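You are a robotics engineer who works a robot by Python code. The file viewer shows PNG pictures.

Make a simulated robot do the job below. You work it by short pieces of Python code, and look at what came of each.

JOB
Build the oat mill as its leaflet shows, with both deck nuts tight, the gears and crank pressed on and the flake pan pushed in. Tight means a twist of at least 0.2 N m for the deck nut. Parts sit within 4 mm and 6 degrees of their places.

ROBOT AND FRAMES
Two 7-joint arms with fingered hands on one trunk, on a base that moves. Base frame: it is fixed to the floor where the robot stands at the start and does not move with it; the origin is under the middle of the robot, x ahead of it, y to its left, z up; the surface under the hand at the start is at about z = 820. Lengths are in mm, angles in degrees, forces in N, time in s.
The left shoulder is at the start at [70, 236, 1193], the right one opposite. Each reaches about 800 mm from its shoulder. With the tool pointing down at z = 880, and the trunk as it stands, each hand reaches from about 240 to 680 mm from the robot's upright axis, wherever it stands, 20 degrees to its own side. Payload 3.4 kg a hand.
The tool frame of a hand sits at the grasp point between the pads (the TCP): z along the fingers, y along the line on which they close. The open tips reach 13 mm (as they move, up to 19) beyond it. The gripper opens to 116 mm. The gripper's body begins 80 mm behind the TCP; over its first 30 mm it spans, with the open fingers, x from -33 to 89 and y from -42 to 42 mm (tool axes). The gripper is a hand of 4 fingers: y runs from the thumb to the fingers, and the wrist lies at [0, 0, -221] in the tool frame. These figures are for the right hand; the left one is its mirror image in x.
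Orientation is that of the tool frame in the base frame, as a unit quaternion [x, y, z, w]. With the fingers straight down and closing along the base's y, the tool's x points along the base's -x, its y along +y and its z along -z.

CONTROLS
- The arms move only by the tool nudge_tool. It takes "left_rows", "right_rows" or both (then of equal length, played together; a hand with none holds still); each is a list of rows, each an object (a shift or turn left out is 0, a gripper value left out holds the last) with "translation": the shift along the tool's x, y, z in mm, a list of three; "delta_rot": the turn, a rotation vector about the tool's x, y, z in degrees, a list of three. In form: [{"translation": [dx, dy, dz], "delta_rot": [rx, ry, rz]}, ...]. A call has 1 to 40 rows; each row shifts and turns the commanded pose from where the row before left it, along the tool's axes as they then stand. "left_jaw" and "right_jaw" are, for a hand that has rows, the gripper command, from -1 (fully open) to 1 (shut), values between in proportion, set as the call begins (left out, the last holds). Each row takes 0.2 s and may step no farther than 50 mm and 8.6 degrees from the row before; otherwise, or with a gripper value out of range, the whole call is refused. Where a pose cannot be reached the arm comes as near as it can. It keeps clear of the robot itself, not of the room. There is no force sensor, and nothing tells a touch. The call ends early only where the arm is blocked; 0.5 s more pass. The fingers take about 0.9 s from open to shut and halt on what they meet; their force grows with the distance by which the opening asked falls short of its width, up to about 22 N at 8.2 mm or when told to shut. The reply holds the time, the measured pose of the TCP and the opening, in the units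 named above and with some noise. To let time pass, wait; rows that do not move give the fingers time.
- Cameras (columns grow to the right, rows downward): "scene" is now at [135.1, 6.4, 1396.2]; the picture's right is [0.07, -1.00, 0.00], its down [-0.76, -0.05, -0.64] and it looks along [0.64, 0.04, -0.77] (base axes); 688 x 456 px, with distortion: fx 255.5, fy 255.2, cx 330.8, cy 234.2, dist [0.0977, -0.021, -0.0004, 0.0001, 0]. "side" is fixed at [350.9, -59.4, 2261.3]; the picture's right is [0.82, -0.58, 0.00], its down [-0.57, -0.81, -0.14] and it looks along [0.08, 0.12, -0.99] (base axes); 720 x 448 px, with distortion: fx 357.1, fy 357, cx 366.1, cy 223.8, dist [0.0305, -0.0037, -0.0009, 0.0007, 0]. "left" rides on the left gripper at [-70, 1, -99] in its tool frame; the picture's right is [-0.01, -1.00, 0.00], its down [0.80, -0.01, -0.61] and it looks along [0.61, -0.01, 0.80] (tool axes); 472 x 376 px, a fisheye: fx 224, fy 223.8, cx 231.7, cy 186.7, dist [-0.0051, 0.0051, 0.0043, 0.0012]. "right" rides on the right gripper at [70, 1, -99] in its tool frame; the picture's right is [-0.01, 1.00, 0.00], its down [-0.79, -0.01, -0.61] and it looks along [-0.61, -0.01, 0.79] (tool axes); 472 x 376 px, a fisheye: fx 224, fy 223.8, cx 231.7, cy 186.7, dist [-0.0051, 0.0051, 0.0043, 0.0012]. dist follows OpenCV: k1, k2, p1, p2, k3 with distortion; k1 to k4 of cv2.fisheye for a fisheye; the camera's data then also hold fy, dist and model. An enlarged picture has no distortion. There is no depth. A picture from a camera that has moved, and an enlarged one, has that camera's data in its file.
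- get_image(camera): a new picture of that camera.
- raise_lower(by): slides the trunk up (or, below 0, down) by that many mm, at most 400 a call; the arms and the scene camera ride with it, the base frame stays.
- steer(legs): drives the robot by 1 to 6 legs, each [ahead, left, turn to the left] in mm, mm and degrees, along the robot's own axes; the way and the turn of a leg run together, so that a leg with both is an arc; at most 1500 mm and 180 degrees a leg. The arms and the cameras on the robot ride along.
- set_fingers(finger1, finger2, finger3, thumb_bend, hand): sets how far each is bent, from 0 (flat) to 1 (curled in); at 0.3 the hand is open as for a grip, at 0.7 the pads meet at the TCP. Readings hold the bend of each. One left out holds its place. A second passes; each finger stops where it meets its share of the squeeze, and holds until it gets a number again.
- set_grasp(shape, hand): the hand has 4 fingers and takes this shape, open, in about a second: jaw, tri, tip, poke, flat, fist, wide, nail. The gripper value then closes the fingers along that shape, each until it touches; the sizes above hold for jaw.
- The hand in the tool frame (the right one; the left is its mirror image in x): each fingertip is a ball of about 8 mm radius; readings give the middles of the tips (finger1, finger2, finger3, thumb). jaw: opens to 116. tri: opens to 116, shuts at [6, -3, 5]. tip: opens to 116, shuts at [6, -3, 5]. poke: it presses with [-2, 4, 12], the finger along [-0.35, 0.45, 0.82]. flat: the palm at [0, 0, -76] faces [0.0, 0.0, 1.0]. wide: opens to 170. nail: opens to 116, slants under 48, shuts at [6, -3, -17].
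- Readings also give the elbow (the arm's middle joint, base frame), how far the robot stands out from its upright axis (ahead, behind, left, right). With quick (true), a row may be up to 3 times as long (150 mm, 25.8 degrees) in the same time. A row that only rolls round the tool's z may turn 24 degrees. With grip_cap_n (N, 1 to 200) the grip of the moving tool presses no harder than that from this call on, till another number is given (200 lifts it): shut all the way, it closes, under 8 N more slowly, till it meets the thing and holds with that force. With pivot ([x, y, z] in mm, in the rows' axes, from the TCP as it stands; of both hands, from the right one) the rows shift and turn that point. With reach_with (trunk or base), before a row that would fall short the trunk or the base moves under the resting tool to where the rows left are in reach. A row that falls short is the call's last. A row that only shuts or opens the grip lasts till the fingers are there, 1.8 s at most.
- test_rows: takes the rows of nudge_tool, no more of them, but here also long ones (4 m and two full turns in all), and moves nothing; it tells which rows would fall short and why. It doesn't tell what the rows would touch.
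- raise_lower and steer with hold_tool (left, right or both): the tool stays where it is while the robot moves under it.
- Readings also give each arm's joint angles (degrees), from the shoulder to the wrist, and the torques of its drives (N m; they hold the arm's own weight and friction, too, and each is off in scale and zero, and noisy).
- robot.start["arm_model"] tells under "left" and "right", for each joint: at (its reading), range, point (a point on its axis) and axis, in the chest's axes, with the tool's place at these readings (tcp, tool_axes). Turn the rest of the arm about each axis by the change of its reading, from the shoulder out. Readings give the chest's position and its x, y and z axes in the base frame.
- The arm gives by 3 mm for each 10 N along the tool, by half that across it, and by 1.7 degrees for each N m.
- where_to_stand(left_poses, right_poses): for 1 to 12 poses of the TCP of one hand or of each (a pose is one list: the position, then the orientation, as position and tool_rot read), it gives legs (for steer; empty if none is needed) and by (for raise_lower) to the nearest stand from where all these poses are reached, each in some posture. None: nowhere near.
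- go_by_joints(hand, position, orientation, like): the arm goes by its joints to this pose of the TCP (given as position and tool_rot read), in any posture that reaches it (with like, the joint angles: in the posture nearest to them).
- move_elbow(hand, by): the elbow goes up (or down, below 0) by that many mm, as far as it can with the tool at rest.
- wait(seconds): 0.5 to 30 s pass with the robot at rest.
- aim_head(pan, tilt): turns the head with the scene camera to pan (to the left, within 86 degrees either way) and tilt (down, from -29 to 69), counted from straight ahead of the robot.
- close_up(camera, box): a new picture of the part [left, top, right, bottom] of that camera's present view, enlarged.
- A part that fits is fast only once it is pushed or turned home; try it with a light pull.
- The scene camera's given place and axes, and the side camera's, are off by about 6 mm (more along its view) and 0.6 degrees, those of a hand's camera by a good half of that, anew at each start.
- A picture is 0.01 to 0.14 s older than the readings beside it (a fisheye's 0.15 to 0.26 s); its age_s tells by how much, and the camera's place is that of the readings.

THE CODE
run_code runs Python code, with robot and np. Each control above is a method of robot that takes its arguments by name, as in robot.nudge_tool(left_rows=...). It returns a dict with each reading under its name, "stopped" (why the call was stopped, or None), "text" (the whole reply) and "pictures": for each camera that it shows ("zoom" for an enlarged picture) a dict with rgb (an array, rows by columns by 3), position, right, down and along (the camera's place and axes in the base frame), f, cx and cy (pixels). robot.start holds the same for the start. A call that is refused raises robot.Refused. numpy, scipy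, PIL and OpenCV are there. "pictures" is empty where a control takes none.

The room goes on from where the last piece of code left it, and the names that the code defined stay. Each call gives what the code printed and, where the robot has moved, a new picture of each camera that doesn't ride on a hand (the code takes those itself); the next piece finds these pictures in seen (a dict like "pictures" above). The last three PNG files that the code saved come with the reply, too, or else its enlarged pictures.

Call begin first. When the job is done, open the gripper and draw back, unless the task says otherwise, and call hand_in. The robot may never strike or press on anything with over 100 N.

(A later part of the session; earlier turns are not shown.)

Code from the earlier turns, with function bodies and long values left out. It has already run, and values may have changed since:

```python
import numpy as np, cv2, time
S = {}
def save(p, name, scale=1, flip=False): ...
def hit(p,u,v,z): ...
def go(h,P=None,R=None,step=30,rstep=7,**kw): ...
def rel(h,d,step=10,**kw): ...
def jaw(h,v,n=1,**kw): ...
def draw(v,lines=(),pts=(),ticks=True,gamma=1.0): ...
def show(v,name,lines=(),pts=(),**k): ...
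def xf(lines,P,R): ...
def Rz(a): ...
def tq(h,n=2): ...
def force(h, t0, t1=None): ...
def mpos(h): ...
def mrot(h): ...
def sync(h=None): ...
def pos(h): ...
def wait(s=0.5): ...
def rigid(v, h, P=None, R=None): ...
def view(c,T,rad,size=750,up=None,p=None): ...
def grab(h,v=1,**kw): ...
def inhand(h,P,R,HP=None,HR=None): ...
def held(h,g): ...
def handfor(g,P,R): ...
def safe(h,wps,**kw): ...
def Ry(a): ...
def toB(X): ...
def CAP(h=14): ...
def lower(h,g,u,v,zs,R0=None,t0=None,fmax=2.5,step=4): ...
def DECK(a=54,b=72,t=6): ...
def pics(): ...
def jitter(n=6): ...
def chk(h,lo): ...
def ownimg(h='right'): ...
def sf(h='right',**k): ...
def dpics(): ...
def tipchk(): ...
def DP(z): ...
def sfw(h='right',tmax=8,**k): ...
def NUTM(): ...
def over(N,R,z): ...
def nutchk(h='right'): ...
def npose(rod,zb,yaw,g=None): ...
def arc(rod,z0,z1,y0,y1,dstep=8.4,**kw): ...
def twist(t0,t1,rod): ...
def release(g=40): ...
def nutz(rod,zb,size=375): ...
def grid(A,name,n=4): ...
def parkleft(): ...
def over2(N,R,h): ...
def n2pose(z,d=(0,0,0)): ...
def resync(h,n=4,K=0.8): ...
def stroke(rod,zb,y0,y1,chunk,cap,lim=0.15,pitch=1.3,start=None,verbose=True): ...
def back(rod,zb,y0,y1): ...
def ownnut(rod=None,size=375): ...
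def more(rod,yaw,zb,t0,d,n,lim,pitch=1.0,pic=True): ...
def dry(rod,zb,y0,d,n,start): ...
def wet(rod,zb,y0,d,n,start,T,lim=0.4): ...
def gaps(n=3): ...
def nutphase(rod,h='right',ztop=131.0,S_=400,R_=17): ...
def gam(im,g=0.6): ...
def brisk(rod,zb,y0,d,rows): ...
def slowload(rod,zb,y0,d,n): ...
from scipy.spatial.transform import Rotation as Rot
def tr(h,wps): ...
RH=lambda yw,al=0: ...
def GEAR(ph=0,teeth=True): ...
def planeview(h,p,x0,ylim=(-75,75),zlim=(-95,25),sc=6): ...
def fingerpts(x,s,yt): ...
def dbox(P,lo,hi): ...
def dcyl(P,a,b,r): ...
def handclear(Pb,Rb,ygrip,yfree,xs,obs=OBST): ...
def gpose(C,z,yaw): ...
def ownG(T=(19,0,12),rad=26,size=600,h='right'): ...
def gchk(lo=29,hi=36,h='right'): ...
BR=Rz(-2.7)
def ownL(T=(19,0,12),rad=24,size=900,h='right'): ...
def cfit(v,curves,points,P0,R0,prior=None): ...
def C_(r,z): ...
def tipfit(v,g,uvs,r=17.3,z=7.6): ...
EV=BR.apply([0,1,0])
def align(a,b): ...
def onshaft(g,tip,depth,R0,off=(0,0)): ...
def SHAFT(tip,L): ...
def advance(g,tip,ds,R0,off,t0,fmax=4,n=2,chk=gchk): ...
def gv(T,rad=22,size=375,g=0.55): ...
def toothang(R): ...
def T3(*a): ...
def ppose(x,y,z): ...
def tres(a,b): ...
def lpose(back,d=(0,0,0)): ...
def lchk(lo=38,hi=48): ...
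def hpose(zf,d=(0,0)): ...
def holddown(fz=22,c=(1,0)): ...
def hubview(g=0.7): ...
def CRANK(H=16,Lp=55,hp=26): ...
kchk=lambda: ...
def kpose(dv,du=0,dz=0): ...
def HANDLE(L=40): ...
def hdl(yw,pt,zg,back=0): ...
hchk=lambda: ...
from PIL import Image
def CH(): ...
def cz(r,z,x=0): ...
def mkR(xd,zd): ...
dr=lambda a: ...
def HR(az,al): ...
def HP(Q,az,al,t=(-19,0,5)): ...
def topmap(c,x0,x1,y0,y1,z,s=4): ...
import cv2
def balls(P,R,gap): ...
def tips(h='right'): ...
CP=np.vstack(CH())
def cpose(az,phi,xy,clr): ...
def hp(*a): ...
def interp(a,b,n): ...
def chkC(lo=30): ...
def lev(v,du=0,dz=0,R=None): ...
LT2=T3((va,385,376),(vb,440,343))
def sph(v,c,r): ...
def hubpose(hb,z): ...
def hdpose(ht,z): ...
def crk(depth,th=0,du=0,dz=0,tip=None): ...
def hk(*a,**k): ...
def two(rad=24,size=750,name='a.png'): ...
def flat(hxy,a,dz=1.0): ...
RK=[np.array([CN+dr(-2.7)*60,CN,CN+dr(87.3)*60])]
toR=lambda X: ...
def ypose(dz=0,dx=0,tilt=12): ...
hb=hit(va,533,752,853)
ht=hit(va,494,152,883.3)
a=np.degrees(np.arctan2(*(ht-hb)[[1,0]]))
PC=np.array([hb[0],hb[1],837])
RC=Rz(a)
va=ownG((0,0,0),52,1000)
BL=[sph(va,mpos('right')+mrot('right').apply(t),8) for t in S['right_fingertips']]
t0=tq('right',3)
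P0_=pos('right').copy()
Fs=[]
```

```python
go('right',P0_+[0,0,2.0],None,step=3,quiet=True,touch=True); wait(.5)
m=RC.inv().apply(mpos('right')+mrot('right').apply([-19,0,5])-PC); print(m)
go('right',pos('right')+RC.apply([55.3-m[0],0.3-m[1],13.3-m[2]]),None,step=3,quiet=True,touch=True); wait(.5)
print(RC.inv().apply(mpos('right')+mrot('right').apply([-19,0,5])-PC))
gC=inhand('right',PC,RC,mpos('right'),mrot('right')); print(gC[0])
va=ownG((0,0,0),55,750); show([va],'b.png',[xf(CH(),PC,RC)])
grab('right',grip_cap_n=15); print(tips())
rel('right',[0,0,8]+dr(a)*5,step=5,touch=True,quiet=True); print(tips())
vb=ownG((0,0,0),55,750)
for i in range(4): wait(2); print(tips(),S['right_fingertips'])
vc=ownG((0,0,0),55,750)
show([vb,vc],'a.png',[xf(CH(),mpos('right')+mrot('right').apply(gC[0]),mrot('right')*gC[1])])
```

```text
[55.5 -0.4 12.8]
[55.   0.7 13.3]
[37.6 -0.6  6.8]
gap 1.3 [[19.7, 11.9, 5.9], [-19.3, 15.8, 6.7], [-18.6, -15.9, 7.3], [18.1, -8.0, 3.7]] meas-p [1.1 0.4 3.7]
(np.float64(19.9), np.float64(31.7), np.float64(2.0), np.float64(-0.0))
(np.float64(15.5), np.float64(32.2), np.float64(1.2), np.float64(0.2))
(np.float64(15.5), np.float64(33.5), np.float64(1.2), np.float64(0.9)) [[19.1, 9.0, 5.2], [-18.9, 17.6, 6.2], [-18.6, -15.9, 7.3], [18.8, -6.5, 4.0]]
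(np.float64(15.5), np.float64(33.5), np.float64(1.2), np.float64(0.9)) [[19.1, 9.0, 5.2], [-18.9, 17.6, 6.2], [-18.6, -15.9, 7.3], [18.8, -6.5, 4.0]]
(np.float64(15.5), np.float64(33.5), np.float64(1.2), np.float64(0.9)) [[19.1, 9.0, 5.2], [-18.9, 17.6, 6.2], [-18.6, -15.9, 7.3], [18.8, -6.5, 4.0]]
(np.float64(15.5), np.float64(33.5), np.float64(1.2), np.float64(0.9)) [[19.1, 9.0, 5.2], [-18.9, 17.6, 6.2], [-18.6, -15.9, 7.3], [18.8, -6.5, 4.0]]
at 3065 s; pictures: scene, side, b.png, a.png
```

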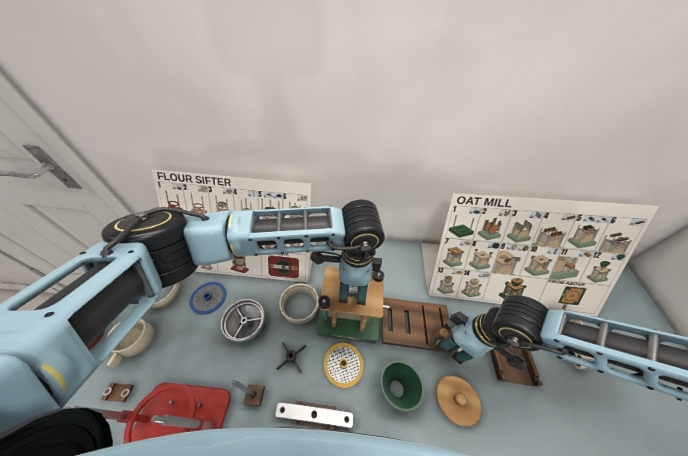

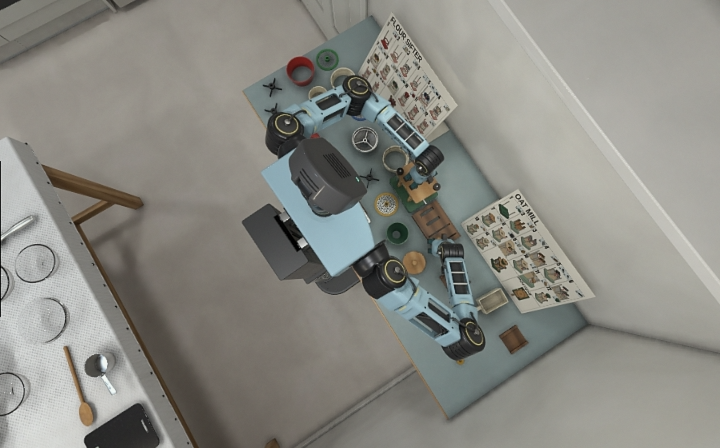

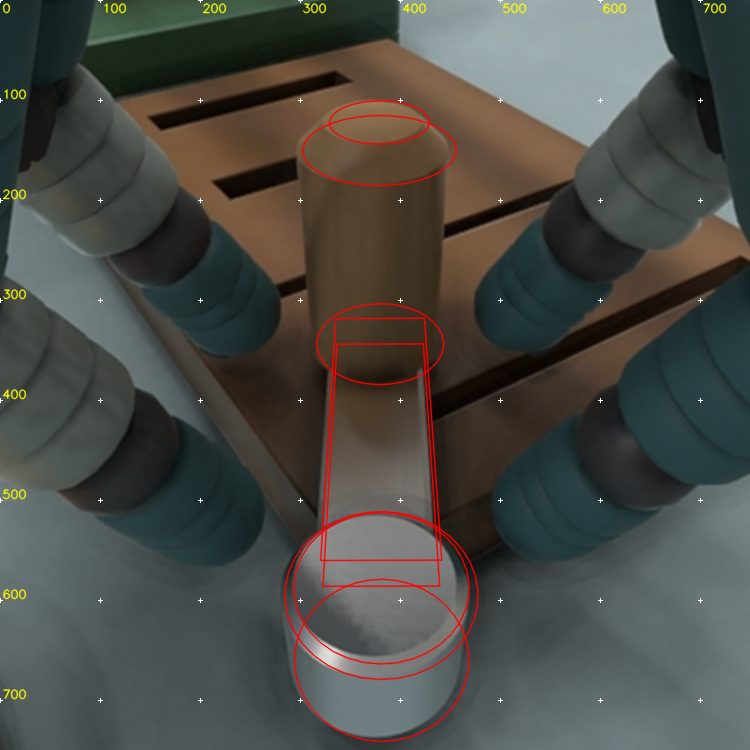

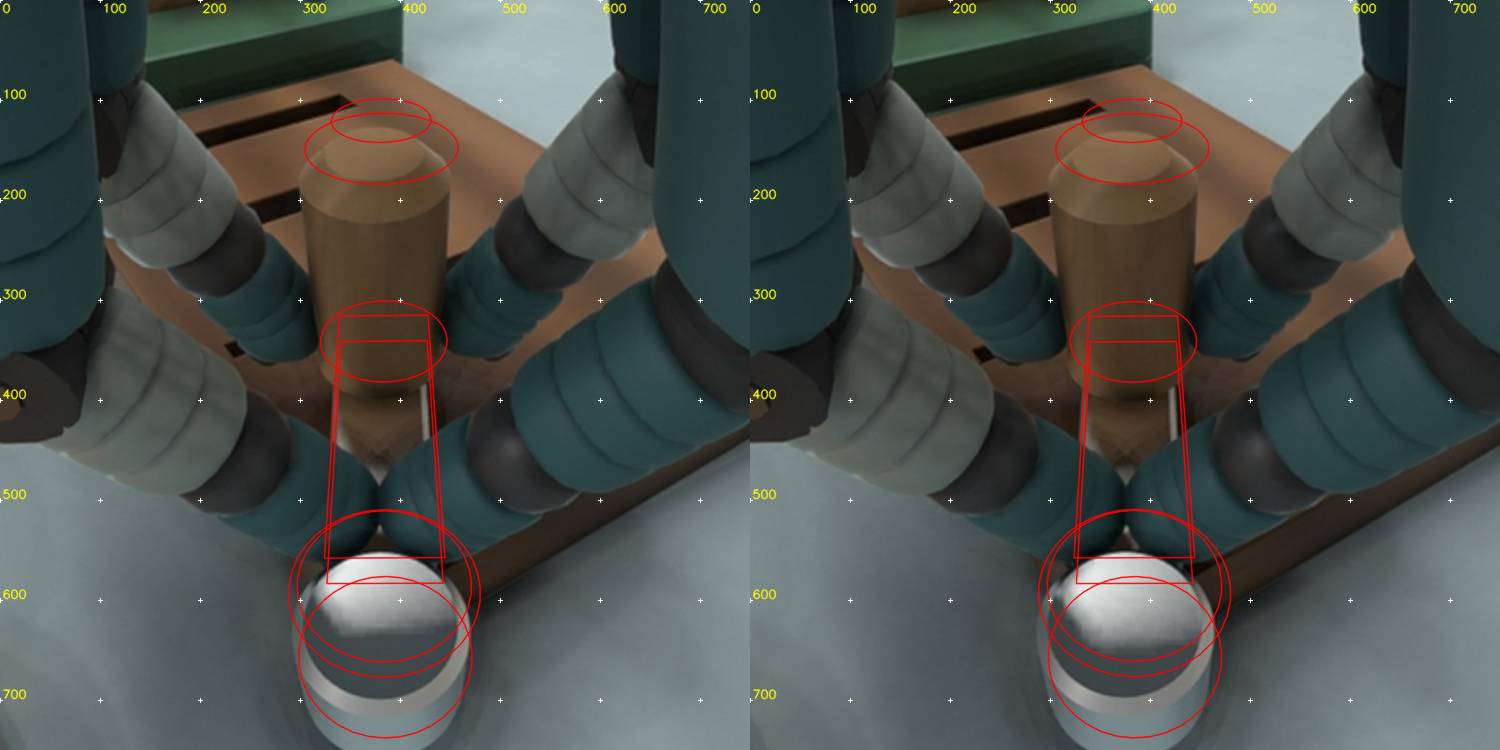

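```python
rel('right',dr(a)*25,step=6,touch=True,quiet=True); print(tips())
jaw('right',1,grip_cap_n=20,touch=True,quiet=True); wait(1.0); print(tips(),S['right_fingertips'])
v=ownL((5,0,0),58,1000); vr=rigid(v,'right')
Cg=(gC[0]+[2,0,8],gC[1]*Ry(-6))
show(vr,'a.png',[xf(CH(),*Cg)]); print(pos('right'),mpos('right'))
```

```text
(np.float64(15.5), np.float64(33.5), np.float64(1.2), np.float64(0.9))
(np.float64(15.5), np.float64(33.5), np.float64(1.2), np.float64(0.9)) [[19.1, 9.0, 5.2], [-18.9, 17.6, 6.2], [-18.6, -15.9, 7.3], [18.8, -6.5, 4.0]]
[ 666.  -112.7  861.4] [ 666.9 -111.6  860. ]
at 3068 s; pictures: scene, side, a.png
```

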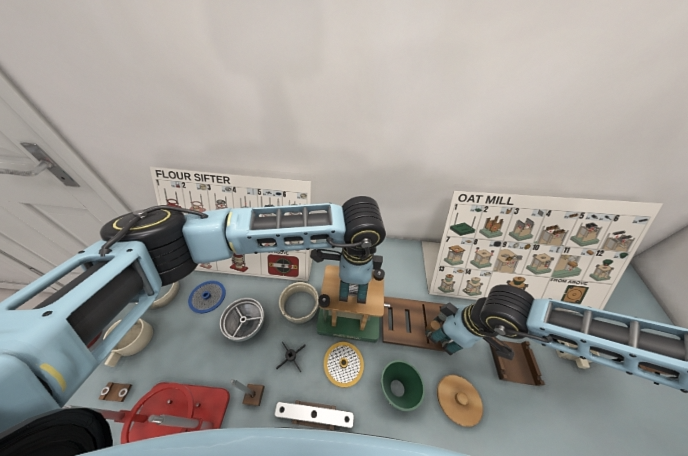

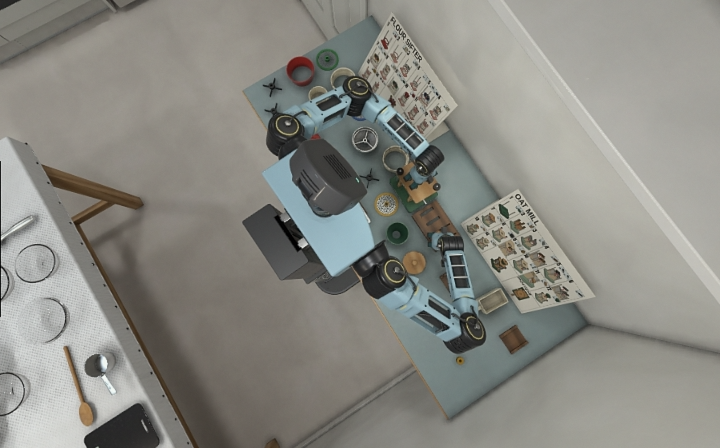

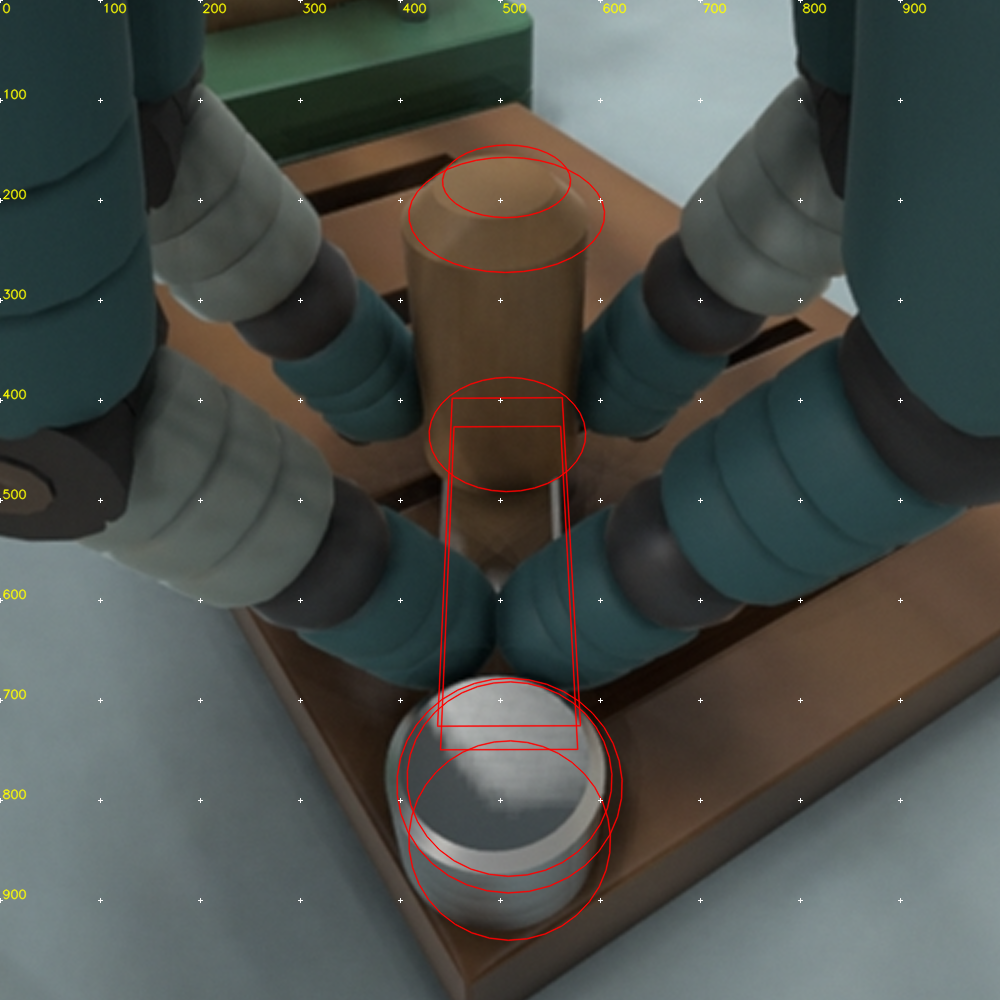

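```python
cur=[(cz(9.5,16),[(497,676),(496,851),(399,765),(592,765)]),(cz(11,14.6),[(496,875),(385,780),(606,780)]),(cz(11,0.2),[(497,932)]),
(cz(7,46.8,55),[(500,154),(500,218),(438,186),(562,186)]),(cz(11,42.8,55),[(401,222),(597,222),(500,275)]),(cz(11,6.8,55),[(500,496)])]
gC=cfit(vr,cur,[],*Cg,prior=np.array([.3,.3,.3,.3,.3,.3]))
def incr(t): return gC[1].inv().apply(np.array(t)-gC[0])
print(gC[0],'pinch',incr([-19,0,6.5]),'fulcrum',incr([19,0,5]))
C=(mpos('right')+mrot('right').apply(gC[0]),mrot('right')*gC[1]); print('low',(C[0]+C[1].apply(CP))[:,2].min(),C[1].apply([1,0,0]))
sync('right')
def tipc(rho,az,edge,clr):
    R=Rz(az)*Ry(-rho); p=np.array([edge[0],edge[1],837+clr]); q=R.apply(CP); i=np.argmin(q[:,2])
    return p-R.apply([-11,0,0])+[0,0,R.apply([-11,0,0])[2]-q[i,2]],R
E0=(C[0]+C[1].apply([-11,0,0]))[:2]; print(E0,toR(np.r_[E0,837]))
az0=np.degrees(np.arctan2(*C[1].apply([1,0,0])[[1,0]])); rho0=np.degrees(np.arcsin(C[1].apply([1,0,0])[2])); print(az0,rho0)
E1=np.array([690,-75.])
ws=[handfor(gC,*tipc(rho0+(52-rho0)*s,az0+(80-az0)*s,E0+(E1-E0)*s,0)) for s in (.2,.4,.6,.8,1)]
wa=[handfor(gC,*tipc(70,85,(690,-55),15)),handfor(gC,*tipc(85,87.3,(690,-35),45)),hk(-30,-90)]
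wb=[hk(12,-90),hk(12,-135),hk(12,-180),hk(12,135),hk(12,90)]
print(tr('right',ws+wa)); print(tr('right',ws[-1:]+wa+wb))
for P,R in ws+wa+wb: print(np.round(P),'wrist',P+R.apply([0,0,-221]),'cam',P+R.apply([97,0,-85]),P+R.apply([97,0,-125]))
```

```text
rms 1.46 x [-0.5  1.6  0.1 -0.9  3.2  0.2]
[39.1  1.  14.9] pinch [56.  -0.5 17.4] fulcrum [18.3 -0.6 13. ]
low 836.8965857003399 [0.6 0.8 0. ]
[ 639.6 -148.9] [ 5.7  3.9 -0. ]
54.78056307809968 2.712603592024951
every row is in reach
every row is in reach
[671. -98. 868.] wrist [ 626.4 -166.4 1073.2] cam [ 608.9 -202.8  911.1] [ 600.9 -215.1  948.3]
[675. -87. 874.] wrist [ 622.4 -189.6 1062.9] cam [ 620.3 -201.8  896.3] [ 610.8 -220.3  930.4]
[680. -78. 880.] wrist [ 626. -213. 1046.] cam [ 634.8 -198.4  879.8] [ 625.  -222.9  909.9]
[686. -70. 884.] wrist [ 636.9 -234.6 1022.9] cam [ 651.7 -192.   862. ] [ 642.9 -221.8  887.1]
[693. -63. 887.] wrist [ 654.8 -252.2  994.3] cam [ 670.4 -182.   843.5] [ 663.6 -216.3  862.9]
[690. -58. 904.] wrist [ 666.9 -274.2  945.8] cam [ 680.1 -159.9  824.6] [ 675.9 -199.   832.3]
[690. -52. 931.] wrist [ 674.9 -271.6  915.6] cam [ 684.8 -129.6  828.3] [ 682.2 -169.4  825.5]
[689. -32. 974.] wrist [ 674.6 -249.4  939.8] cam [ 684.9 -100.3  865.3] [ 682.3 -139.7  859. ]
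[691.  10. 974.] wrist [ 676.6 -207.5  939.8] cam [686.9 -58.4 865.3] [684.2 -97.8 859. ]
[717.   9. 963.] wrist [ 679.  -207.6  942.1] cam [635.6 -55.9 887.1] [628.8 -95.2 883.2]
[727.   9. 938.] wrist [ 682.2 -207.7  942. ] cam [614.8 -55.  938.8] [606.7 -94.1 939.6]
[716.   9. 912.] wrist [ 684.5 -207.9  939.7] cam [636.6 -56.  990.1] [630.9 -95.3 995.1]
[690.  10. 902.] wrist [ 684.5 -207.9  936.4] cam [ 688.3  -58.4 1011. ] [ 687.2  -97.9 1017.2]
at 3068 s; pictures: scene, side
```

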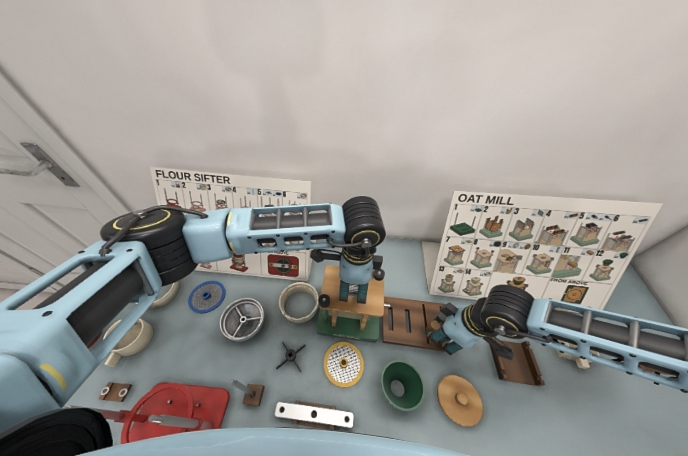

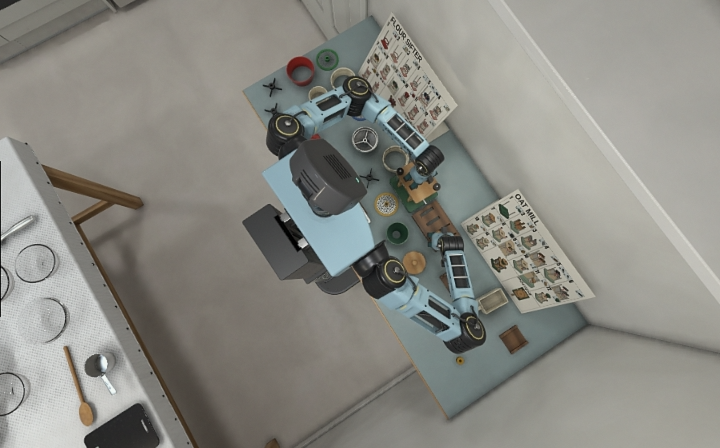

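```python
E1=E0+dr(45)[:2]*7
ws=[handfor(gC,*tipc(rho0+(48-rho0)*s,az0+(62-az0)*s,E0+(E1-E0)*min(1,2*s),0.5)) for s in (.2,.4,.6,.8,1)]
wa=[handfor(gC,*tipc(60,68,E1+[12,22],22)),handfor(gC,*tipc(75,78,(675,-85),52)),handfor(gC,*tipc(87,87.3,(688,-45),80)),hk(-30,-90)]
print(tr('right',ws+wa))
cams=[]
for P,R in ws+wa: print(np.round(P),'wrist',P+R.apply([0,0,-221]),'cam',P+R.apply([97,0,-85]),P+R.apply([97,0,-125])); cams+=[P+R.apply([97,0,-85]),P+R.apply([97,0,-125])]
im=topmap('scene',480,800,-400,-40,835,3)
for c in cams: cv2.circle(im,(int((-40-c[1])*3),int((800-c[0])*3)),45,(255,0,0) if c[2]<865 else (0,255,255),1)
Image.fromarray(im).save('a.png')
```

```text
every row is in reach
[ 665. -112.  868.] wrist [ 618.1 -174.9 1074.2] cam [ 597.2 -212.   912.7] [ 588.6 -223.4  950.1]
[ 664. -114.  874.] wrist [ 601.1 -204.6 1065.5] cam [ 595.  -220.3  899.3] [ 583.7 -236.7  934. ]
[ 661. -118.  879.] wrist [ 585.7 -234.7 1051.2] cam [ 593.5 -227.9  884.5] [ 579.9 -249.1  915.6]
[ 657. -124.  883.] wrist [ 572.1 -264.3 1031.5] cam [ 592.6 -234.5  868.4] [ 577.3 -260.   895.2]
[ 652. -130.  887.] wrist [ 561.6 -291.5 1007. ] cam [ 593.2 -239.   851.6] [ 576.8 -268.2  873.4]
[ 659. -117.  910.] wrist [ 577.7 -306.5  989.7] cam [ 615.2 -222.3  850.4] [ 600.5 -256.6  864.7]
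[674. -93. 940.] wrist [ 623.8 -306.9  963.3] cam [ 653.  -185.2  852.6] [ 644.  -224.   856.8]
[688. -63. 965.] wrist [ 672.9 -282.7  942.3] cam [ 682.9 -137.6  860. ] [ 680.3 -177.3  855.9]
[689. -32. 974.] wrist [ 674.6 -249.4  939.8] cam [ 684.9 -100.3  865.3] [ 682.3 -139.7  859. ]
at 3068 s; pictures: scene, side, a.png
```

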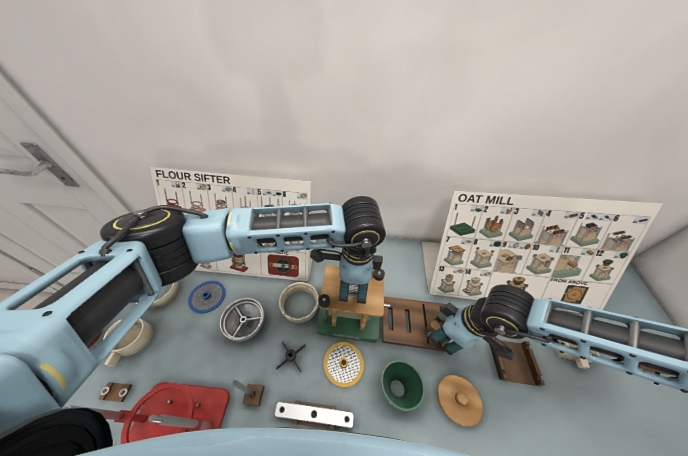

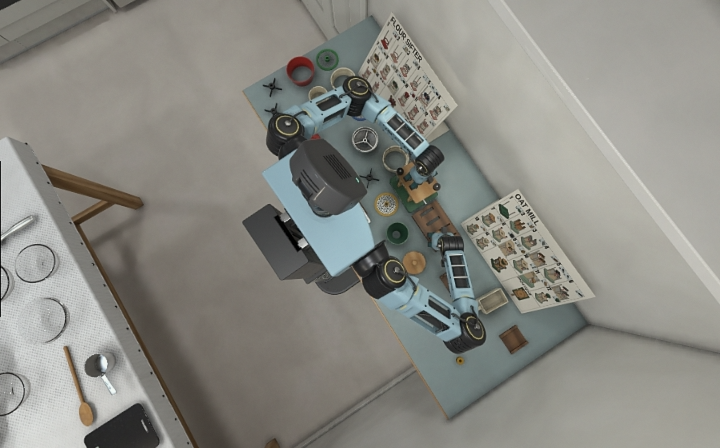

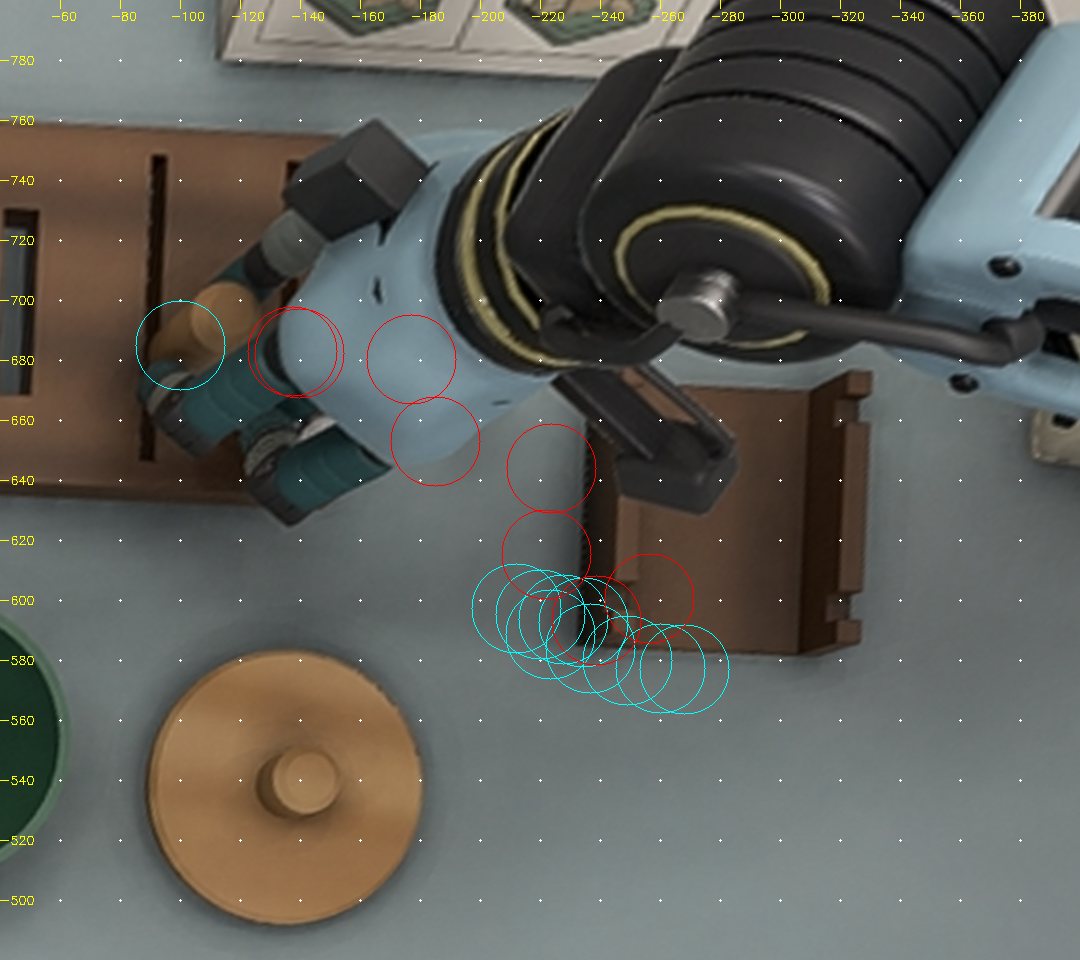

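```python
E1=np.array([652,-112.])
w0=[handfor(gC,*tipc(rho0+1,az0+(62-az0)*s,E0+(E1-E0)*s,0.5)) for s in (.5,1)]
ws=[handfor(gC,*tipc(rho0+(50-rho0)*s,62+4*s,E1,0.5)) for s in (.2,.4,.6,.8,1)]
wa=[handfor(gC,*tipc(60,70,E1+[8,15],26)),handfor(gC,*tipc(75,78,(675,-70),58)),handfor(gC,*tipc(87,87.3,(688,-42),84)),hk(-30,-90)]
print(tr('right',w0+ws+wa))
safe('right',w0,step=8,rstep=3,quiet=True,touch=True); chkC(30)
safe('right',ws[:3],step=8,rstep=4,quiet=True,touch=True); chkC(30)
safe('right',ws[3:],step=8,rstep=4,quiet=True,touch=True); chkC(30)
v=ownL((5,0,0),58,900); vr=rigid(v,'right')
C=held('right',gC)
show(vr,'a.png',[xf(CH(),*gC)]); show(view('scene',C[0]+C[1].apply([25,0,10]),55,600),'b.png',[xf(CH(),*C)]); print(mpos('right')-pos('right'))
```

```text
every row is in reach
(np.float64(15.5), np.float64(33.5), np.float64(1.2), np.float64(0.9))
(np.float64(15.5), np.float64(33.5), np.float64(1.2), np.float64(0.9))
(np.float64(15.5), np.float64(33.5), np.float64(1.2), np.float64(0.9))
[-1.7  0.1  0.9]
at 3074 s; pictures: scene, side, a.png, b.png
```

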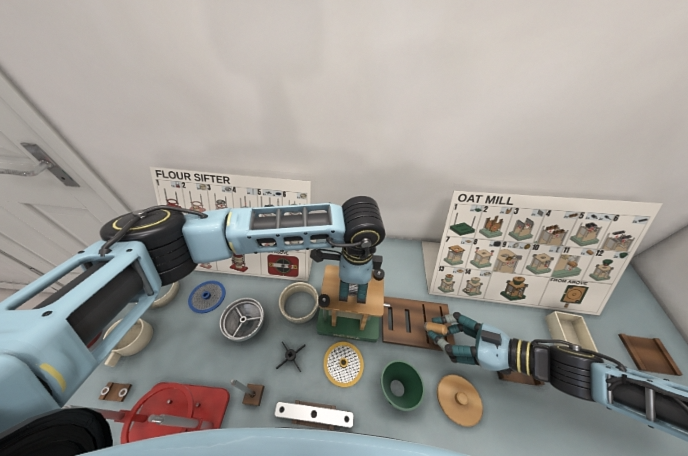

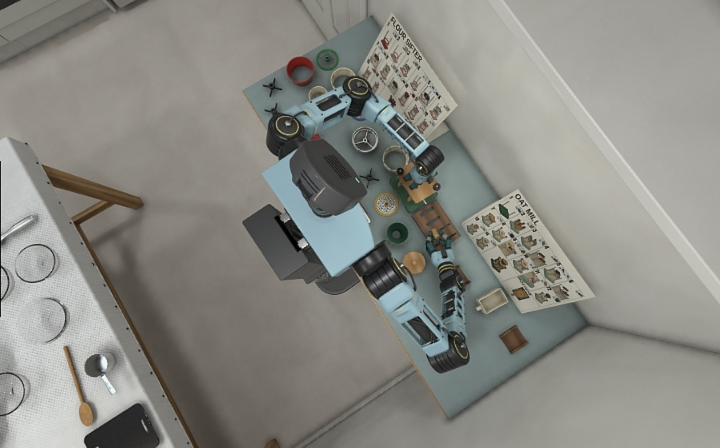

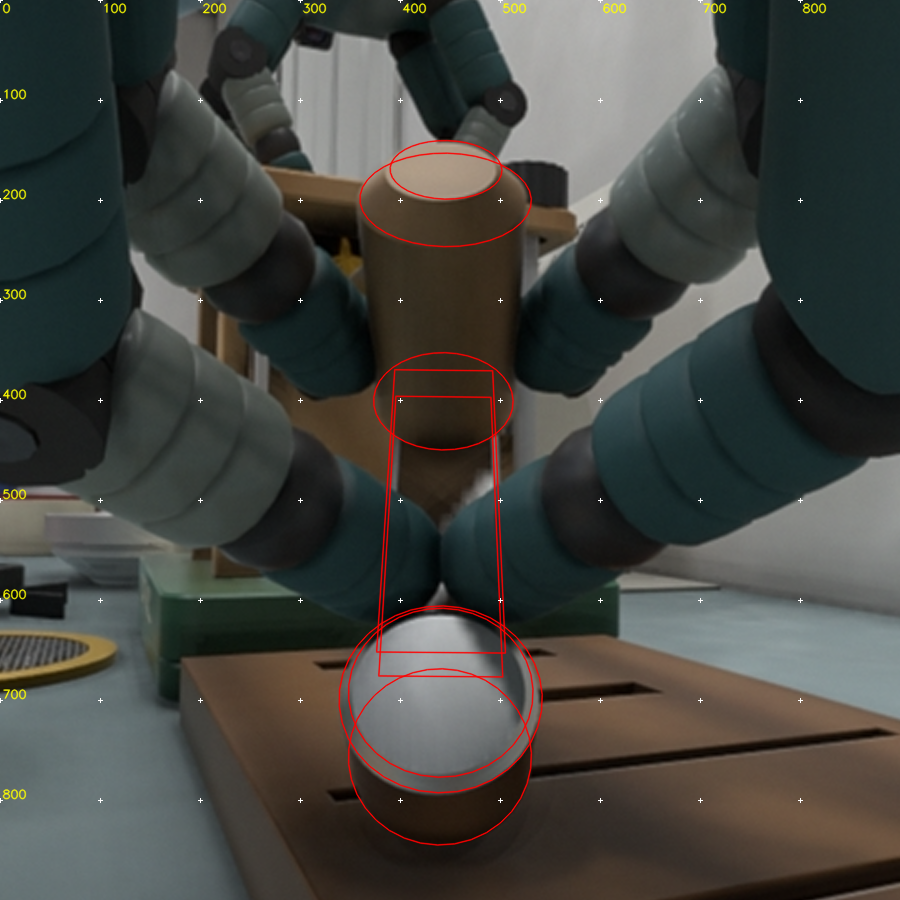

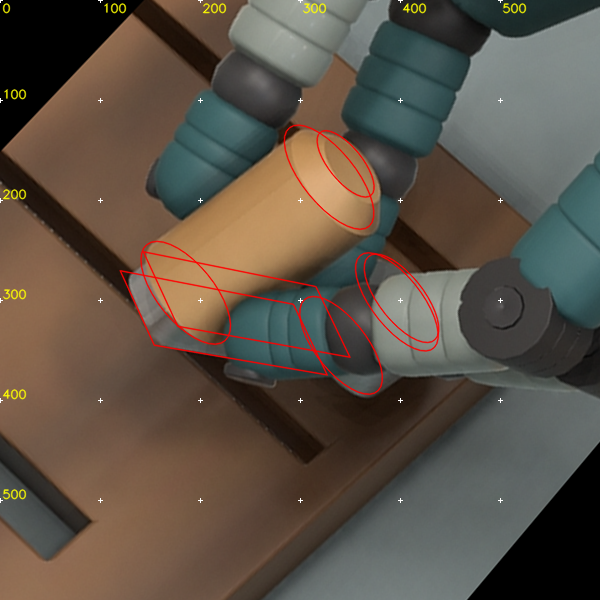

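```python
for x in wa:
    safe('right',[x],step=14,rstep=5,quiet=True,touch=True); chkC(30)
resync('right',n=2); go('right',*hk(-28,-90),quiet=True,touch=True); wait(.5); print(S['right_joint angles'],BR.inv().apply(mpos('right')-pos('right')))
v=ownL((5,0,0),58,900); vr=rigid(v,'right')
show(vr,'a.png',[xf(CH(),*gC)])
C=held('right',gC); c0=LT2-EV*14
va=view('scene',c0,34,600); vb=view('side',c0,34,600); vh=view('right',c0,34,600)
show([va,vb,vh],'b.png',[xf(CH(),*C),SHAFT(LT2,28)])
```

```text
(np.float64(15.4), np.float64(33.5), np.float64(1.3), np.float64(0.9))
(np.float64(15.1), np.float64(33.5), np.float64(1.1), np.float64(0.9))
(np.float64(15.1), np.float64(33.5), np.float64(1.1), np.float64(0.9))
(np.float64(15.1), np.float64(33.5), np.float64(1.1), np.float64(0.9))
[24.5, 55.0, -70.6, 73.2, -2.1, 77.9, -49.1] [-1.5  0.2 -1.3]
at 3081 s; pictures: scene, side, a.png, b.png
```

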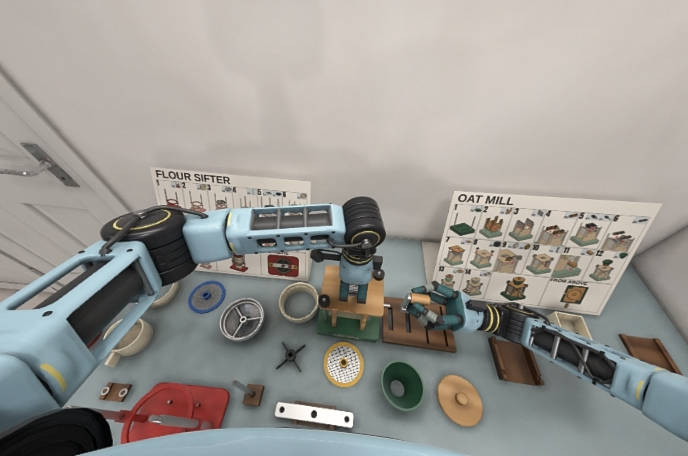

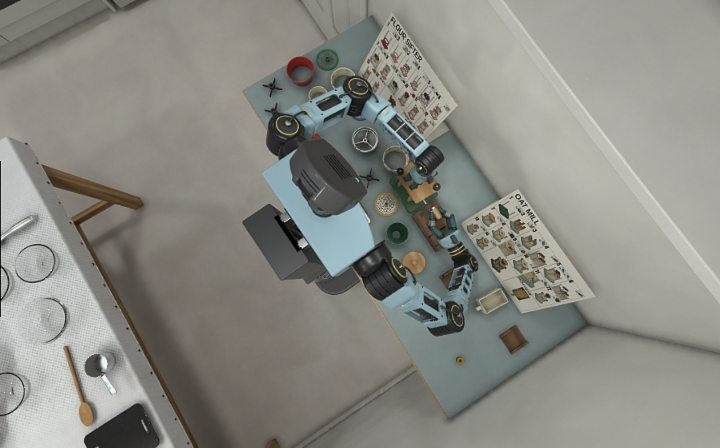

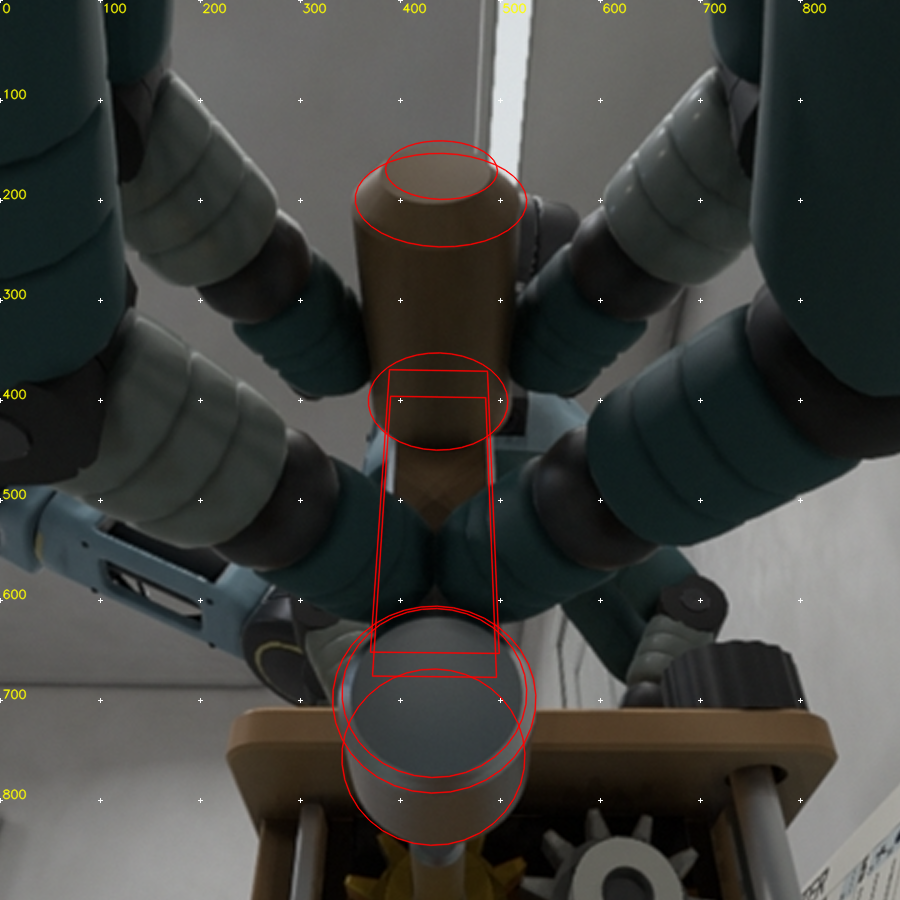

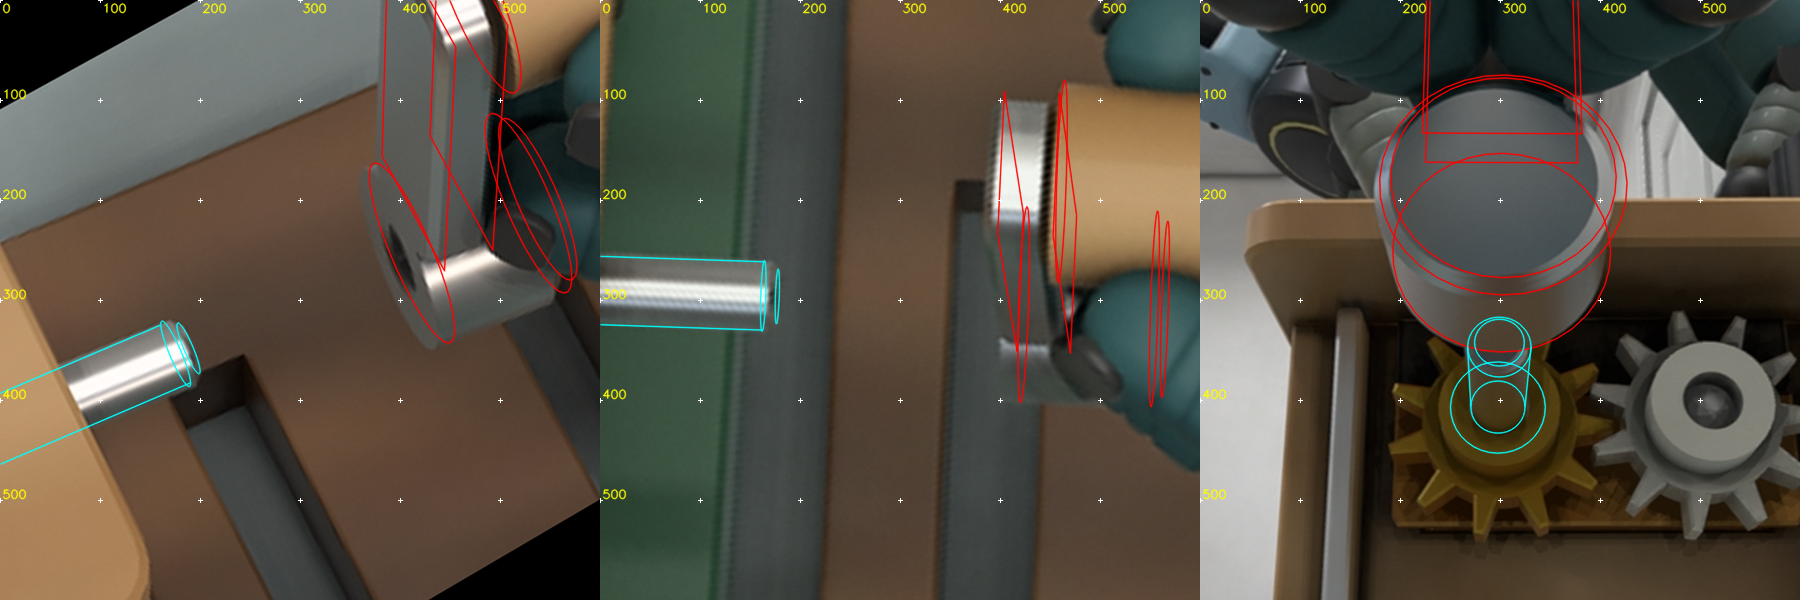

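```python
C=held('right',gC); pinW=C[0]+C[1].apply([56,0,17.4]); Rd=Rot.from_rotvec(BR.apply([np.radians(0.8),0,0]))
gC=inhand('right',pinW+Rd.apply(C[0]-pinW)+EV*0.8,Rd*C[1]); print(toB(held('right',gC)[0])-toB(C[0]))
off=np.array([0.7,0.])
def three(rad=20,size=600,name='a.png',d=0):
    c0=LT2+EV*(d-3)
    vs=[view(c,c0,rad,size) for c in('scene','side','right')]
    show(vs,name,[xf(CH()[:3]+[cz(4.6,0)],*crk(d,-90)),SHAFT(LT2,28)]); return vs
go('right',*hk(-3,-90,*off),step=5,quiet=True,touch=True); wait(.5); t0=tq('right',2); chkC(30)
vs=three(d=-3); print(BR.inv().apply(mpos('right')-pos('right')))
```

```text
[-0.   1.6  0.2]
(np.float64(15.1), np.float64(33.5), np.float64(1.1), np.float64(0.9))
[ 0.2 -0.7 -1.2]
at 3084 s; pictures: scene, side, a.png
```

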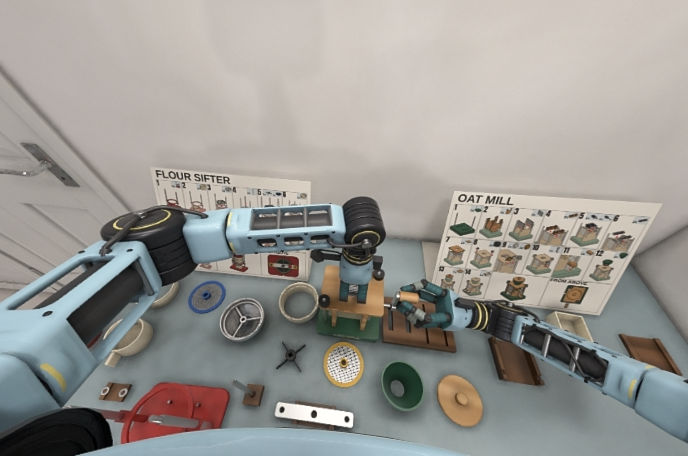

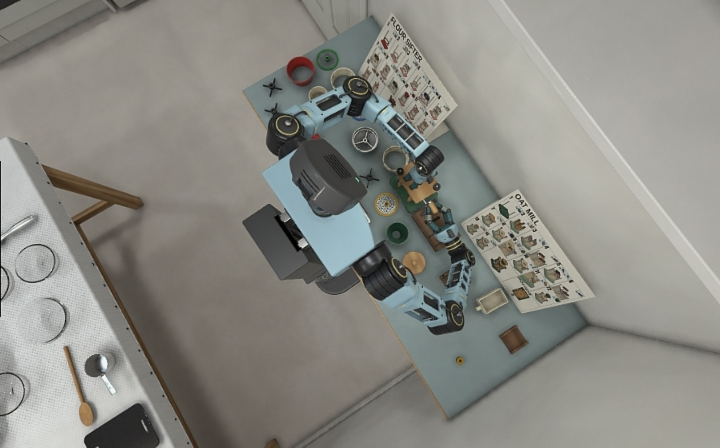

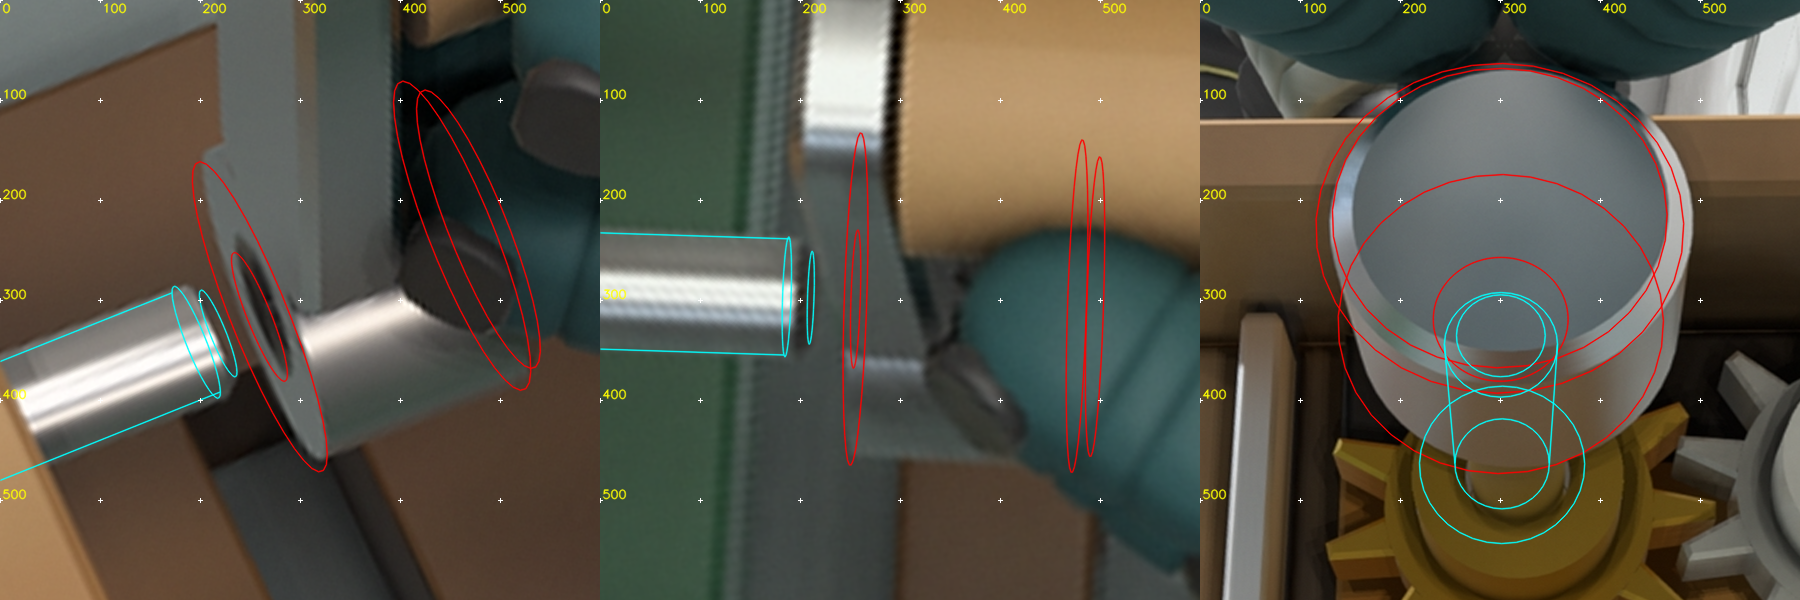

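```python
off=off+[0.1,-1.8]
go('right',*hk(-2,-90,*off),step=5,quiet=True,touch=True); wait(.5); chkC(30)
vs=three(d=-2); print(BR.inv().apply(mpos('right')-pos('right')),vs[0]['position'],vs[1]['position'],toB(vs[2]['position']))
```

```text
(np.float64(15.1), np.float64(33.5), np.float64(1.1), np.float64(0.9))
[-1.9 -0.6  1. ] [ 438.8  139.9 1520.6] [ 350.3  -60.5 2260.4] [ -18.3 -201.5   40.8]
at 3085 s; pictures: scene, side, a.png
```

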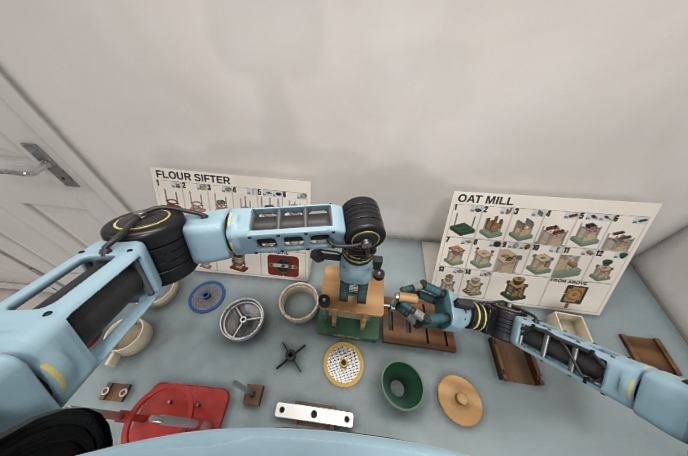

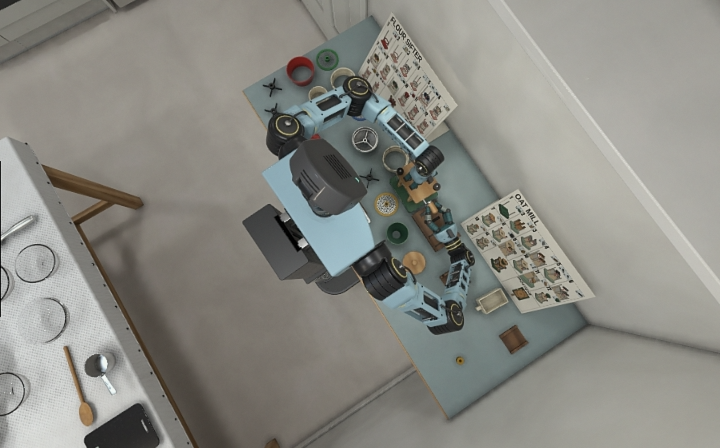

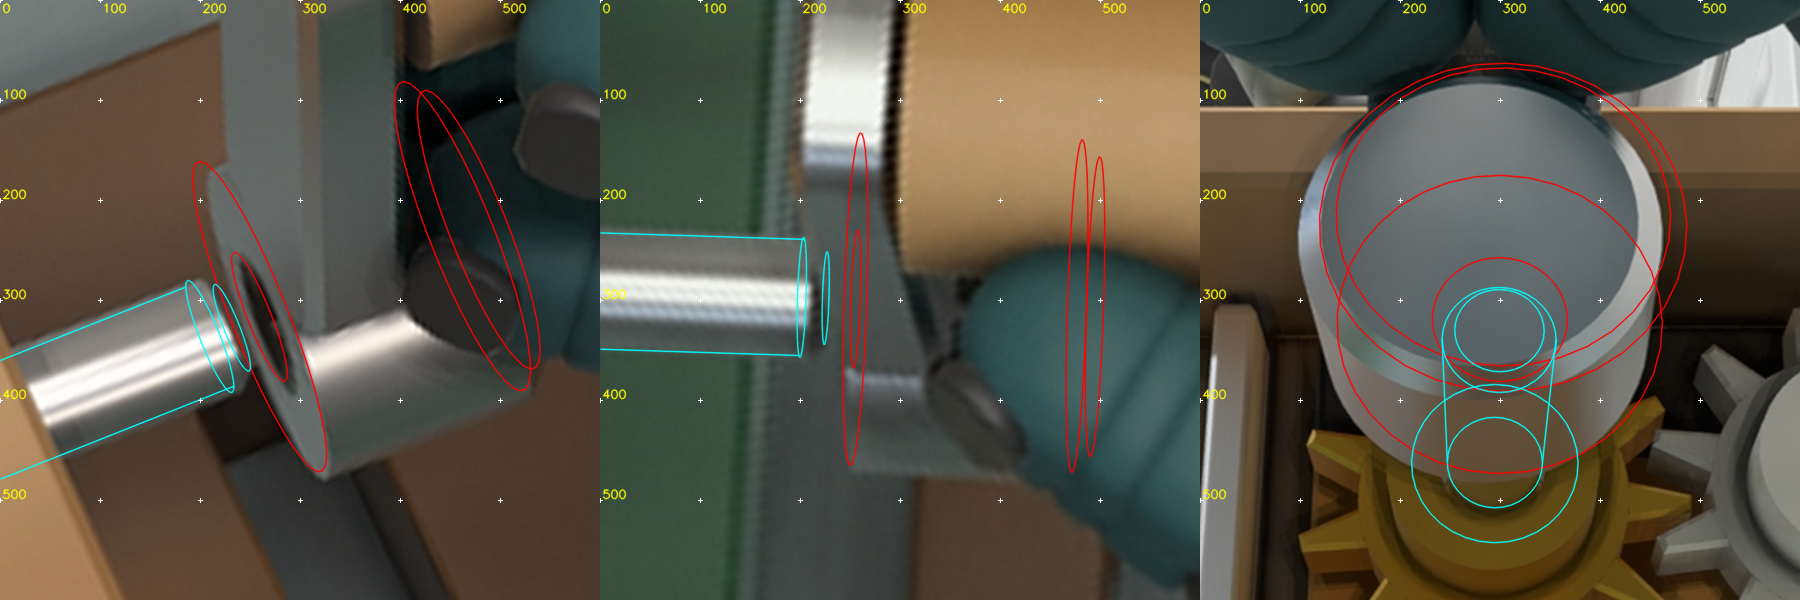

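```python
off=np.array([1.5,-1.85]); t0=tq('right',2)
A=[]
for d in (2.5,6,10.5):
    go('right',*hk(d,-90,*off),step=3,quiet=True,touch=True); F,tw=force('right',t0,tq('right',1)); Fb=BR.inv().apply(F); print(d,Fb,tips())
    A.append(draw(view('scene',LT2,24,500)))
    if Fb[1]>(2.2 if d<5 else 5) or tips()[1]<30: break
save(np.hstack(A),'b.png')
vs=three(d=d)
```

```text
2.5 [-0.1  0.6  0.1] (np.float64(10.0), np.float64(33.5), np.float64(9.5), np.float64(0.2))
6 [ 0.1  1.1 -0.1] (np.float64(10.8), np.float64(33.5), np.float64(9.1), np.float64(0.2))
10.5 [ 0.3  0.6 -0.3] (np.float64(12.4), np.float64(33.5), np.float64(8.3), np.float64(0.2))
at 3090 s; pictures: scene, side, b.png, a.png
```

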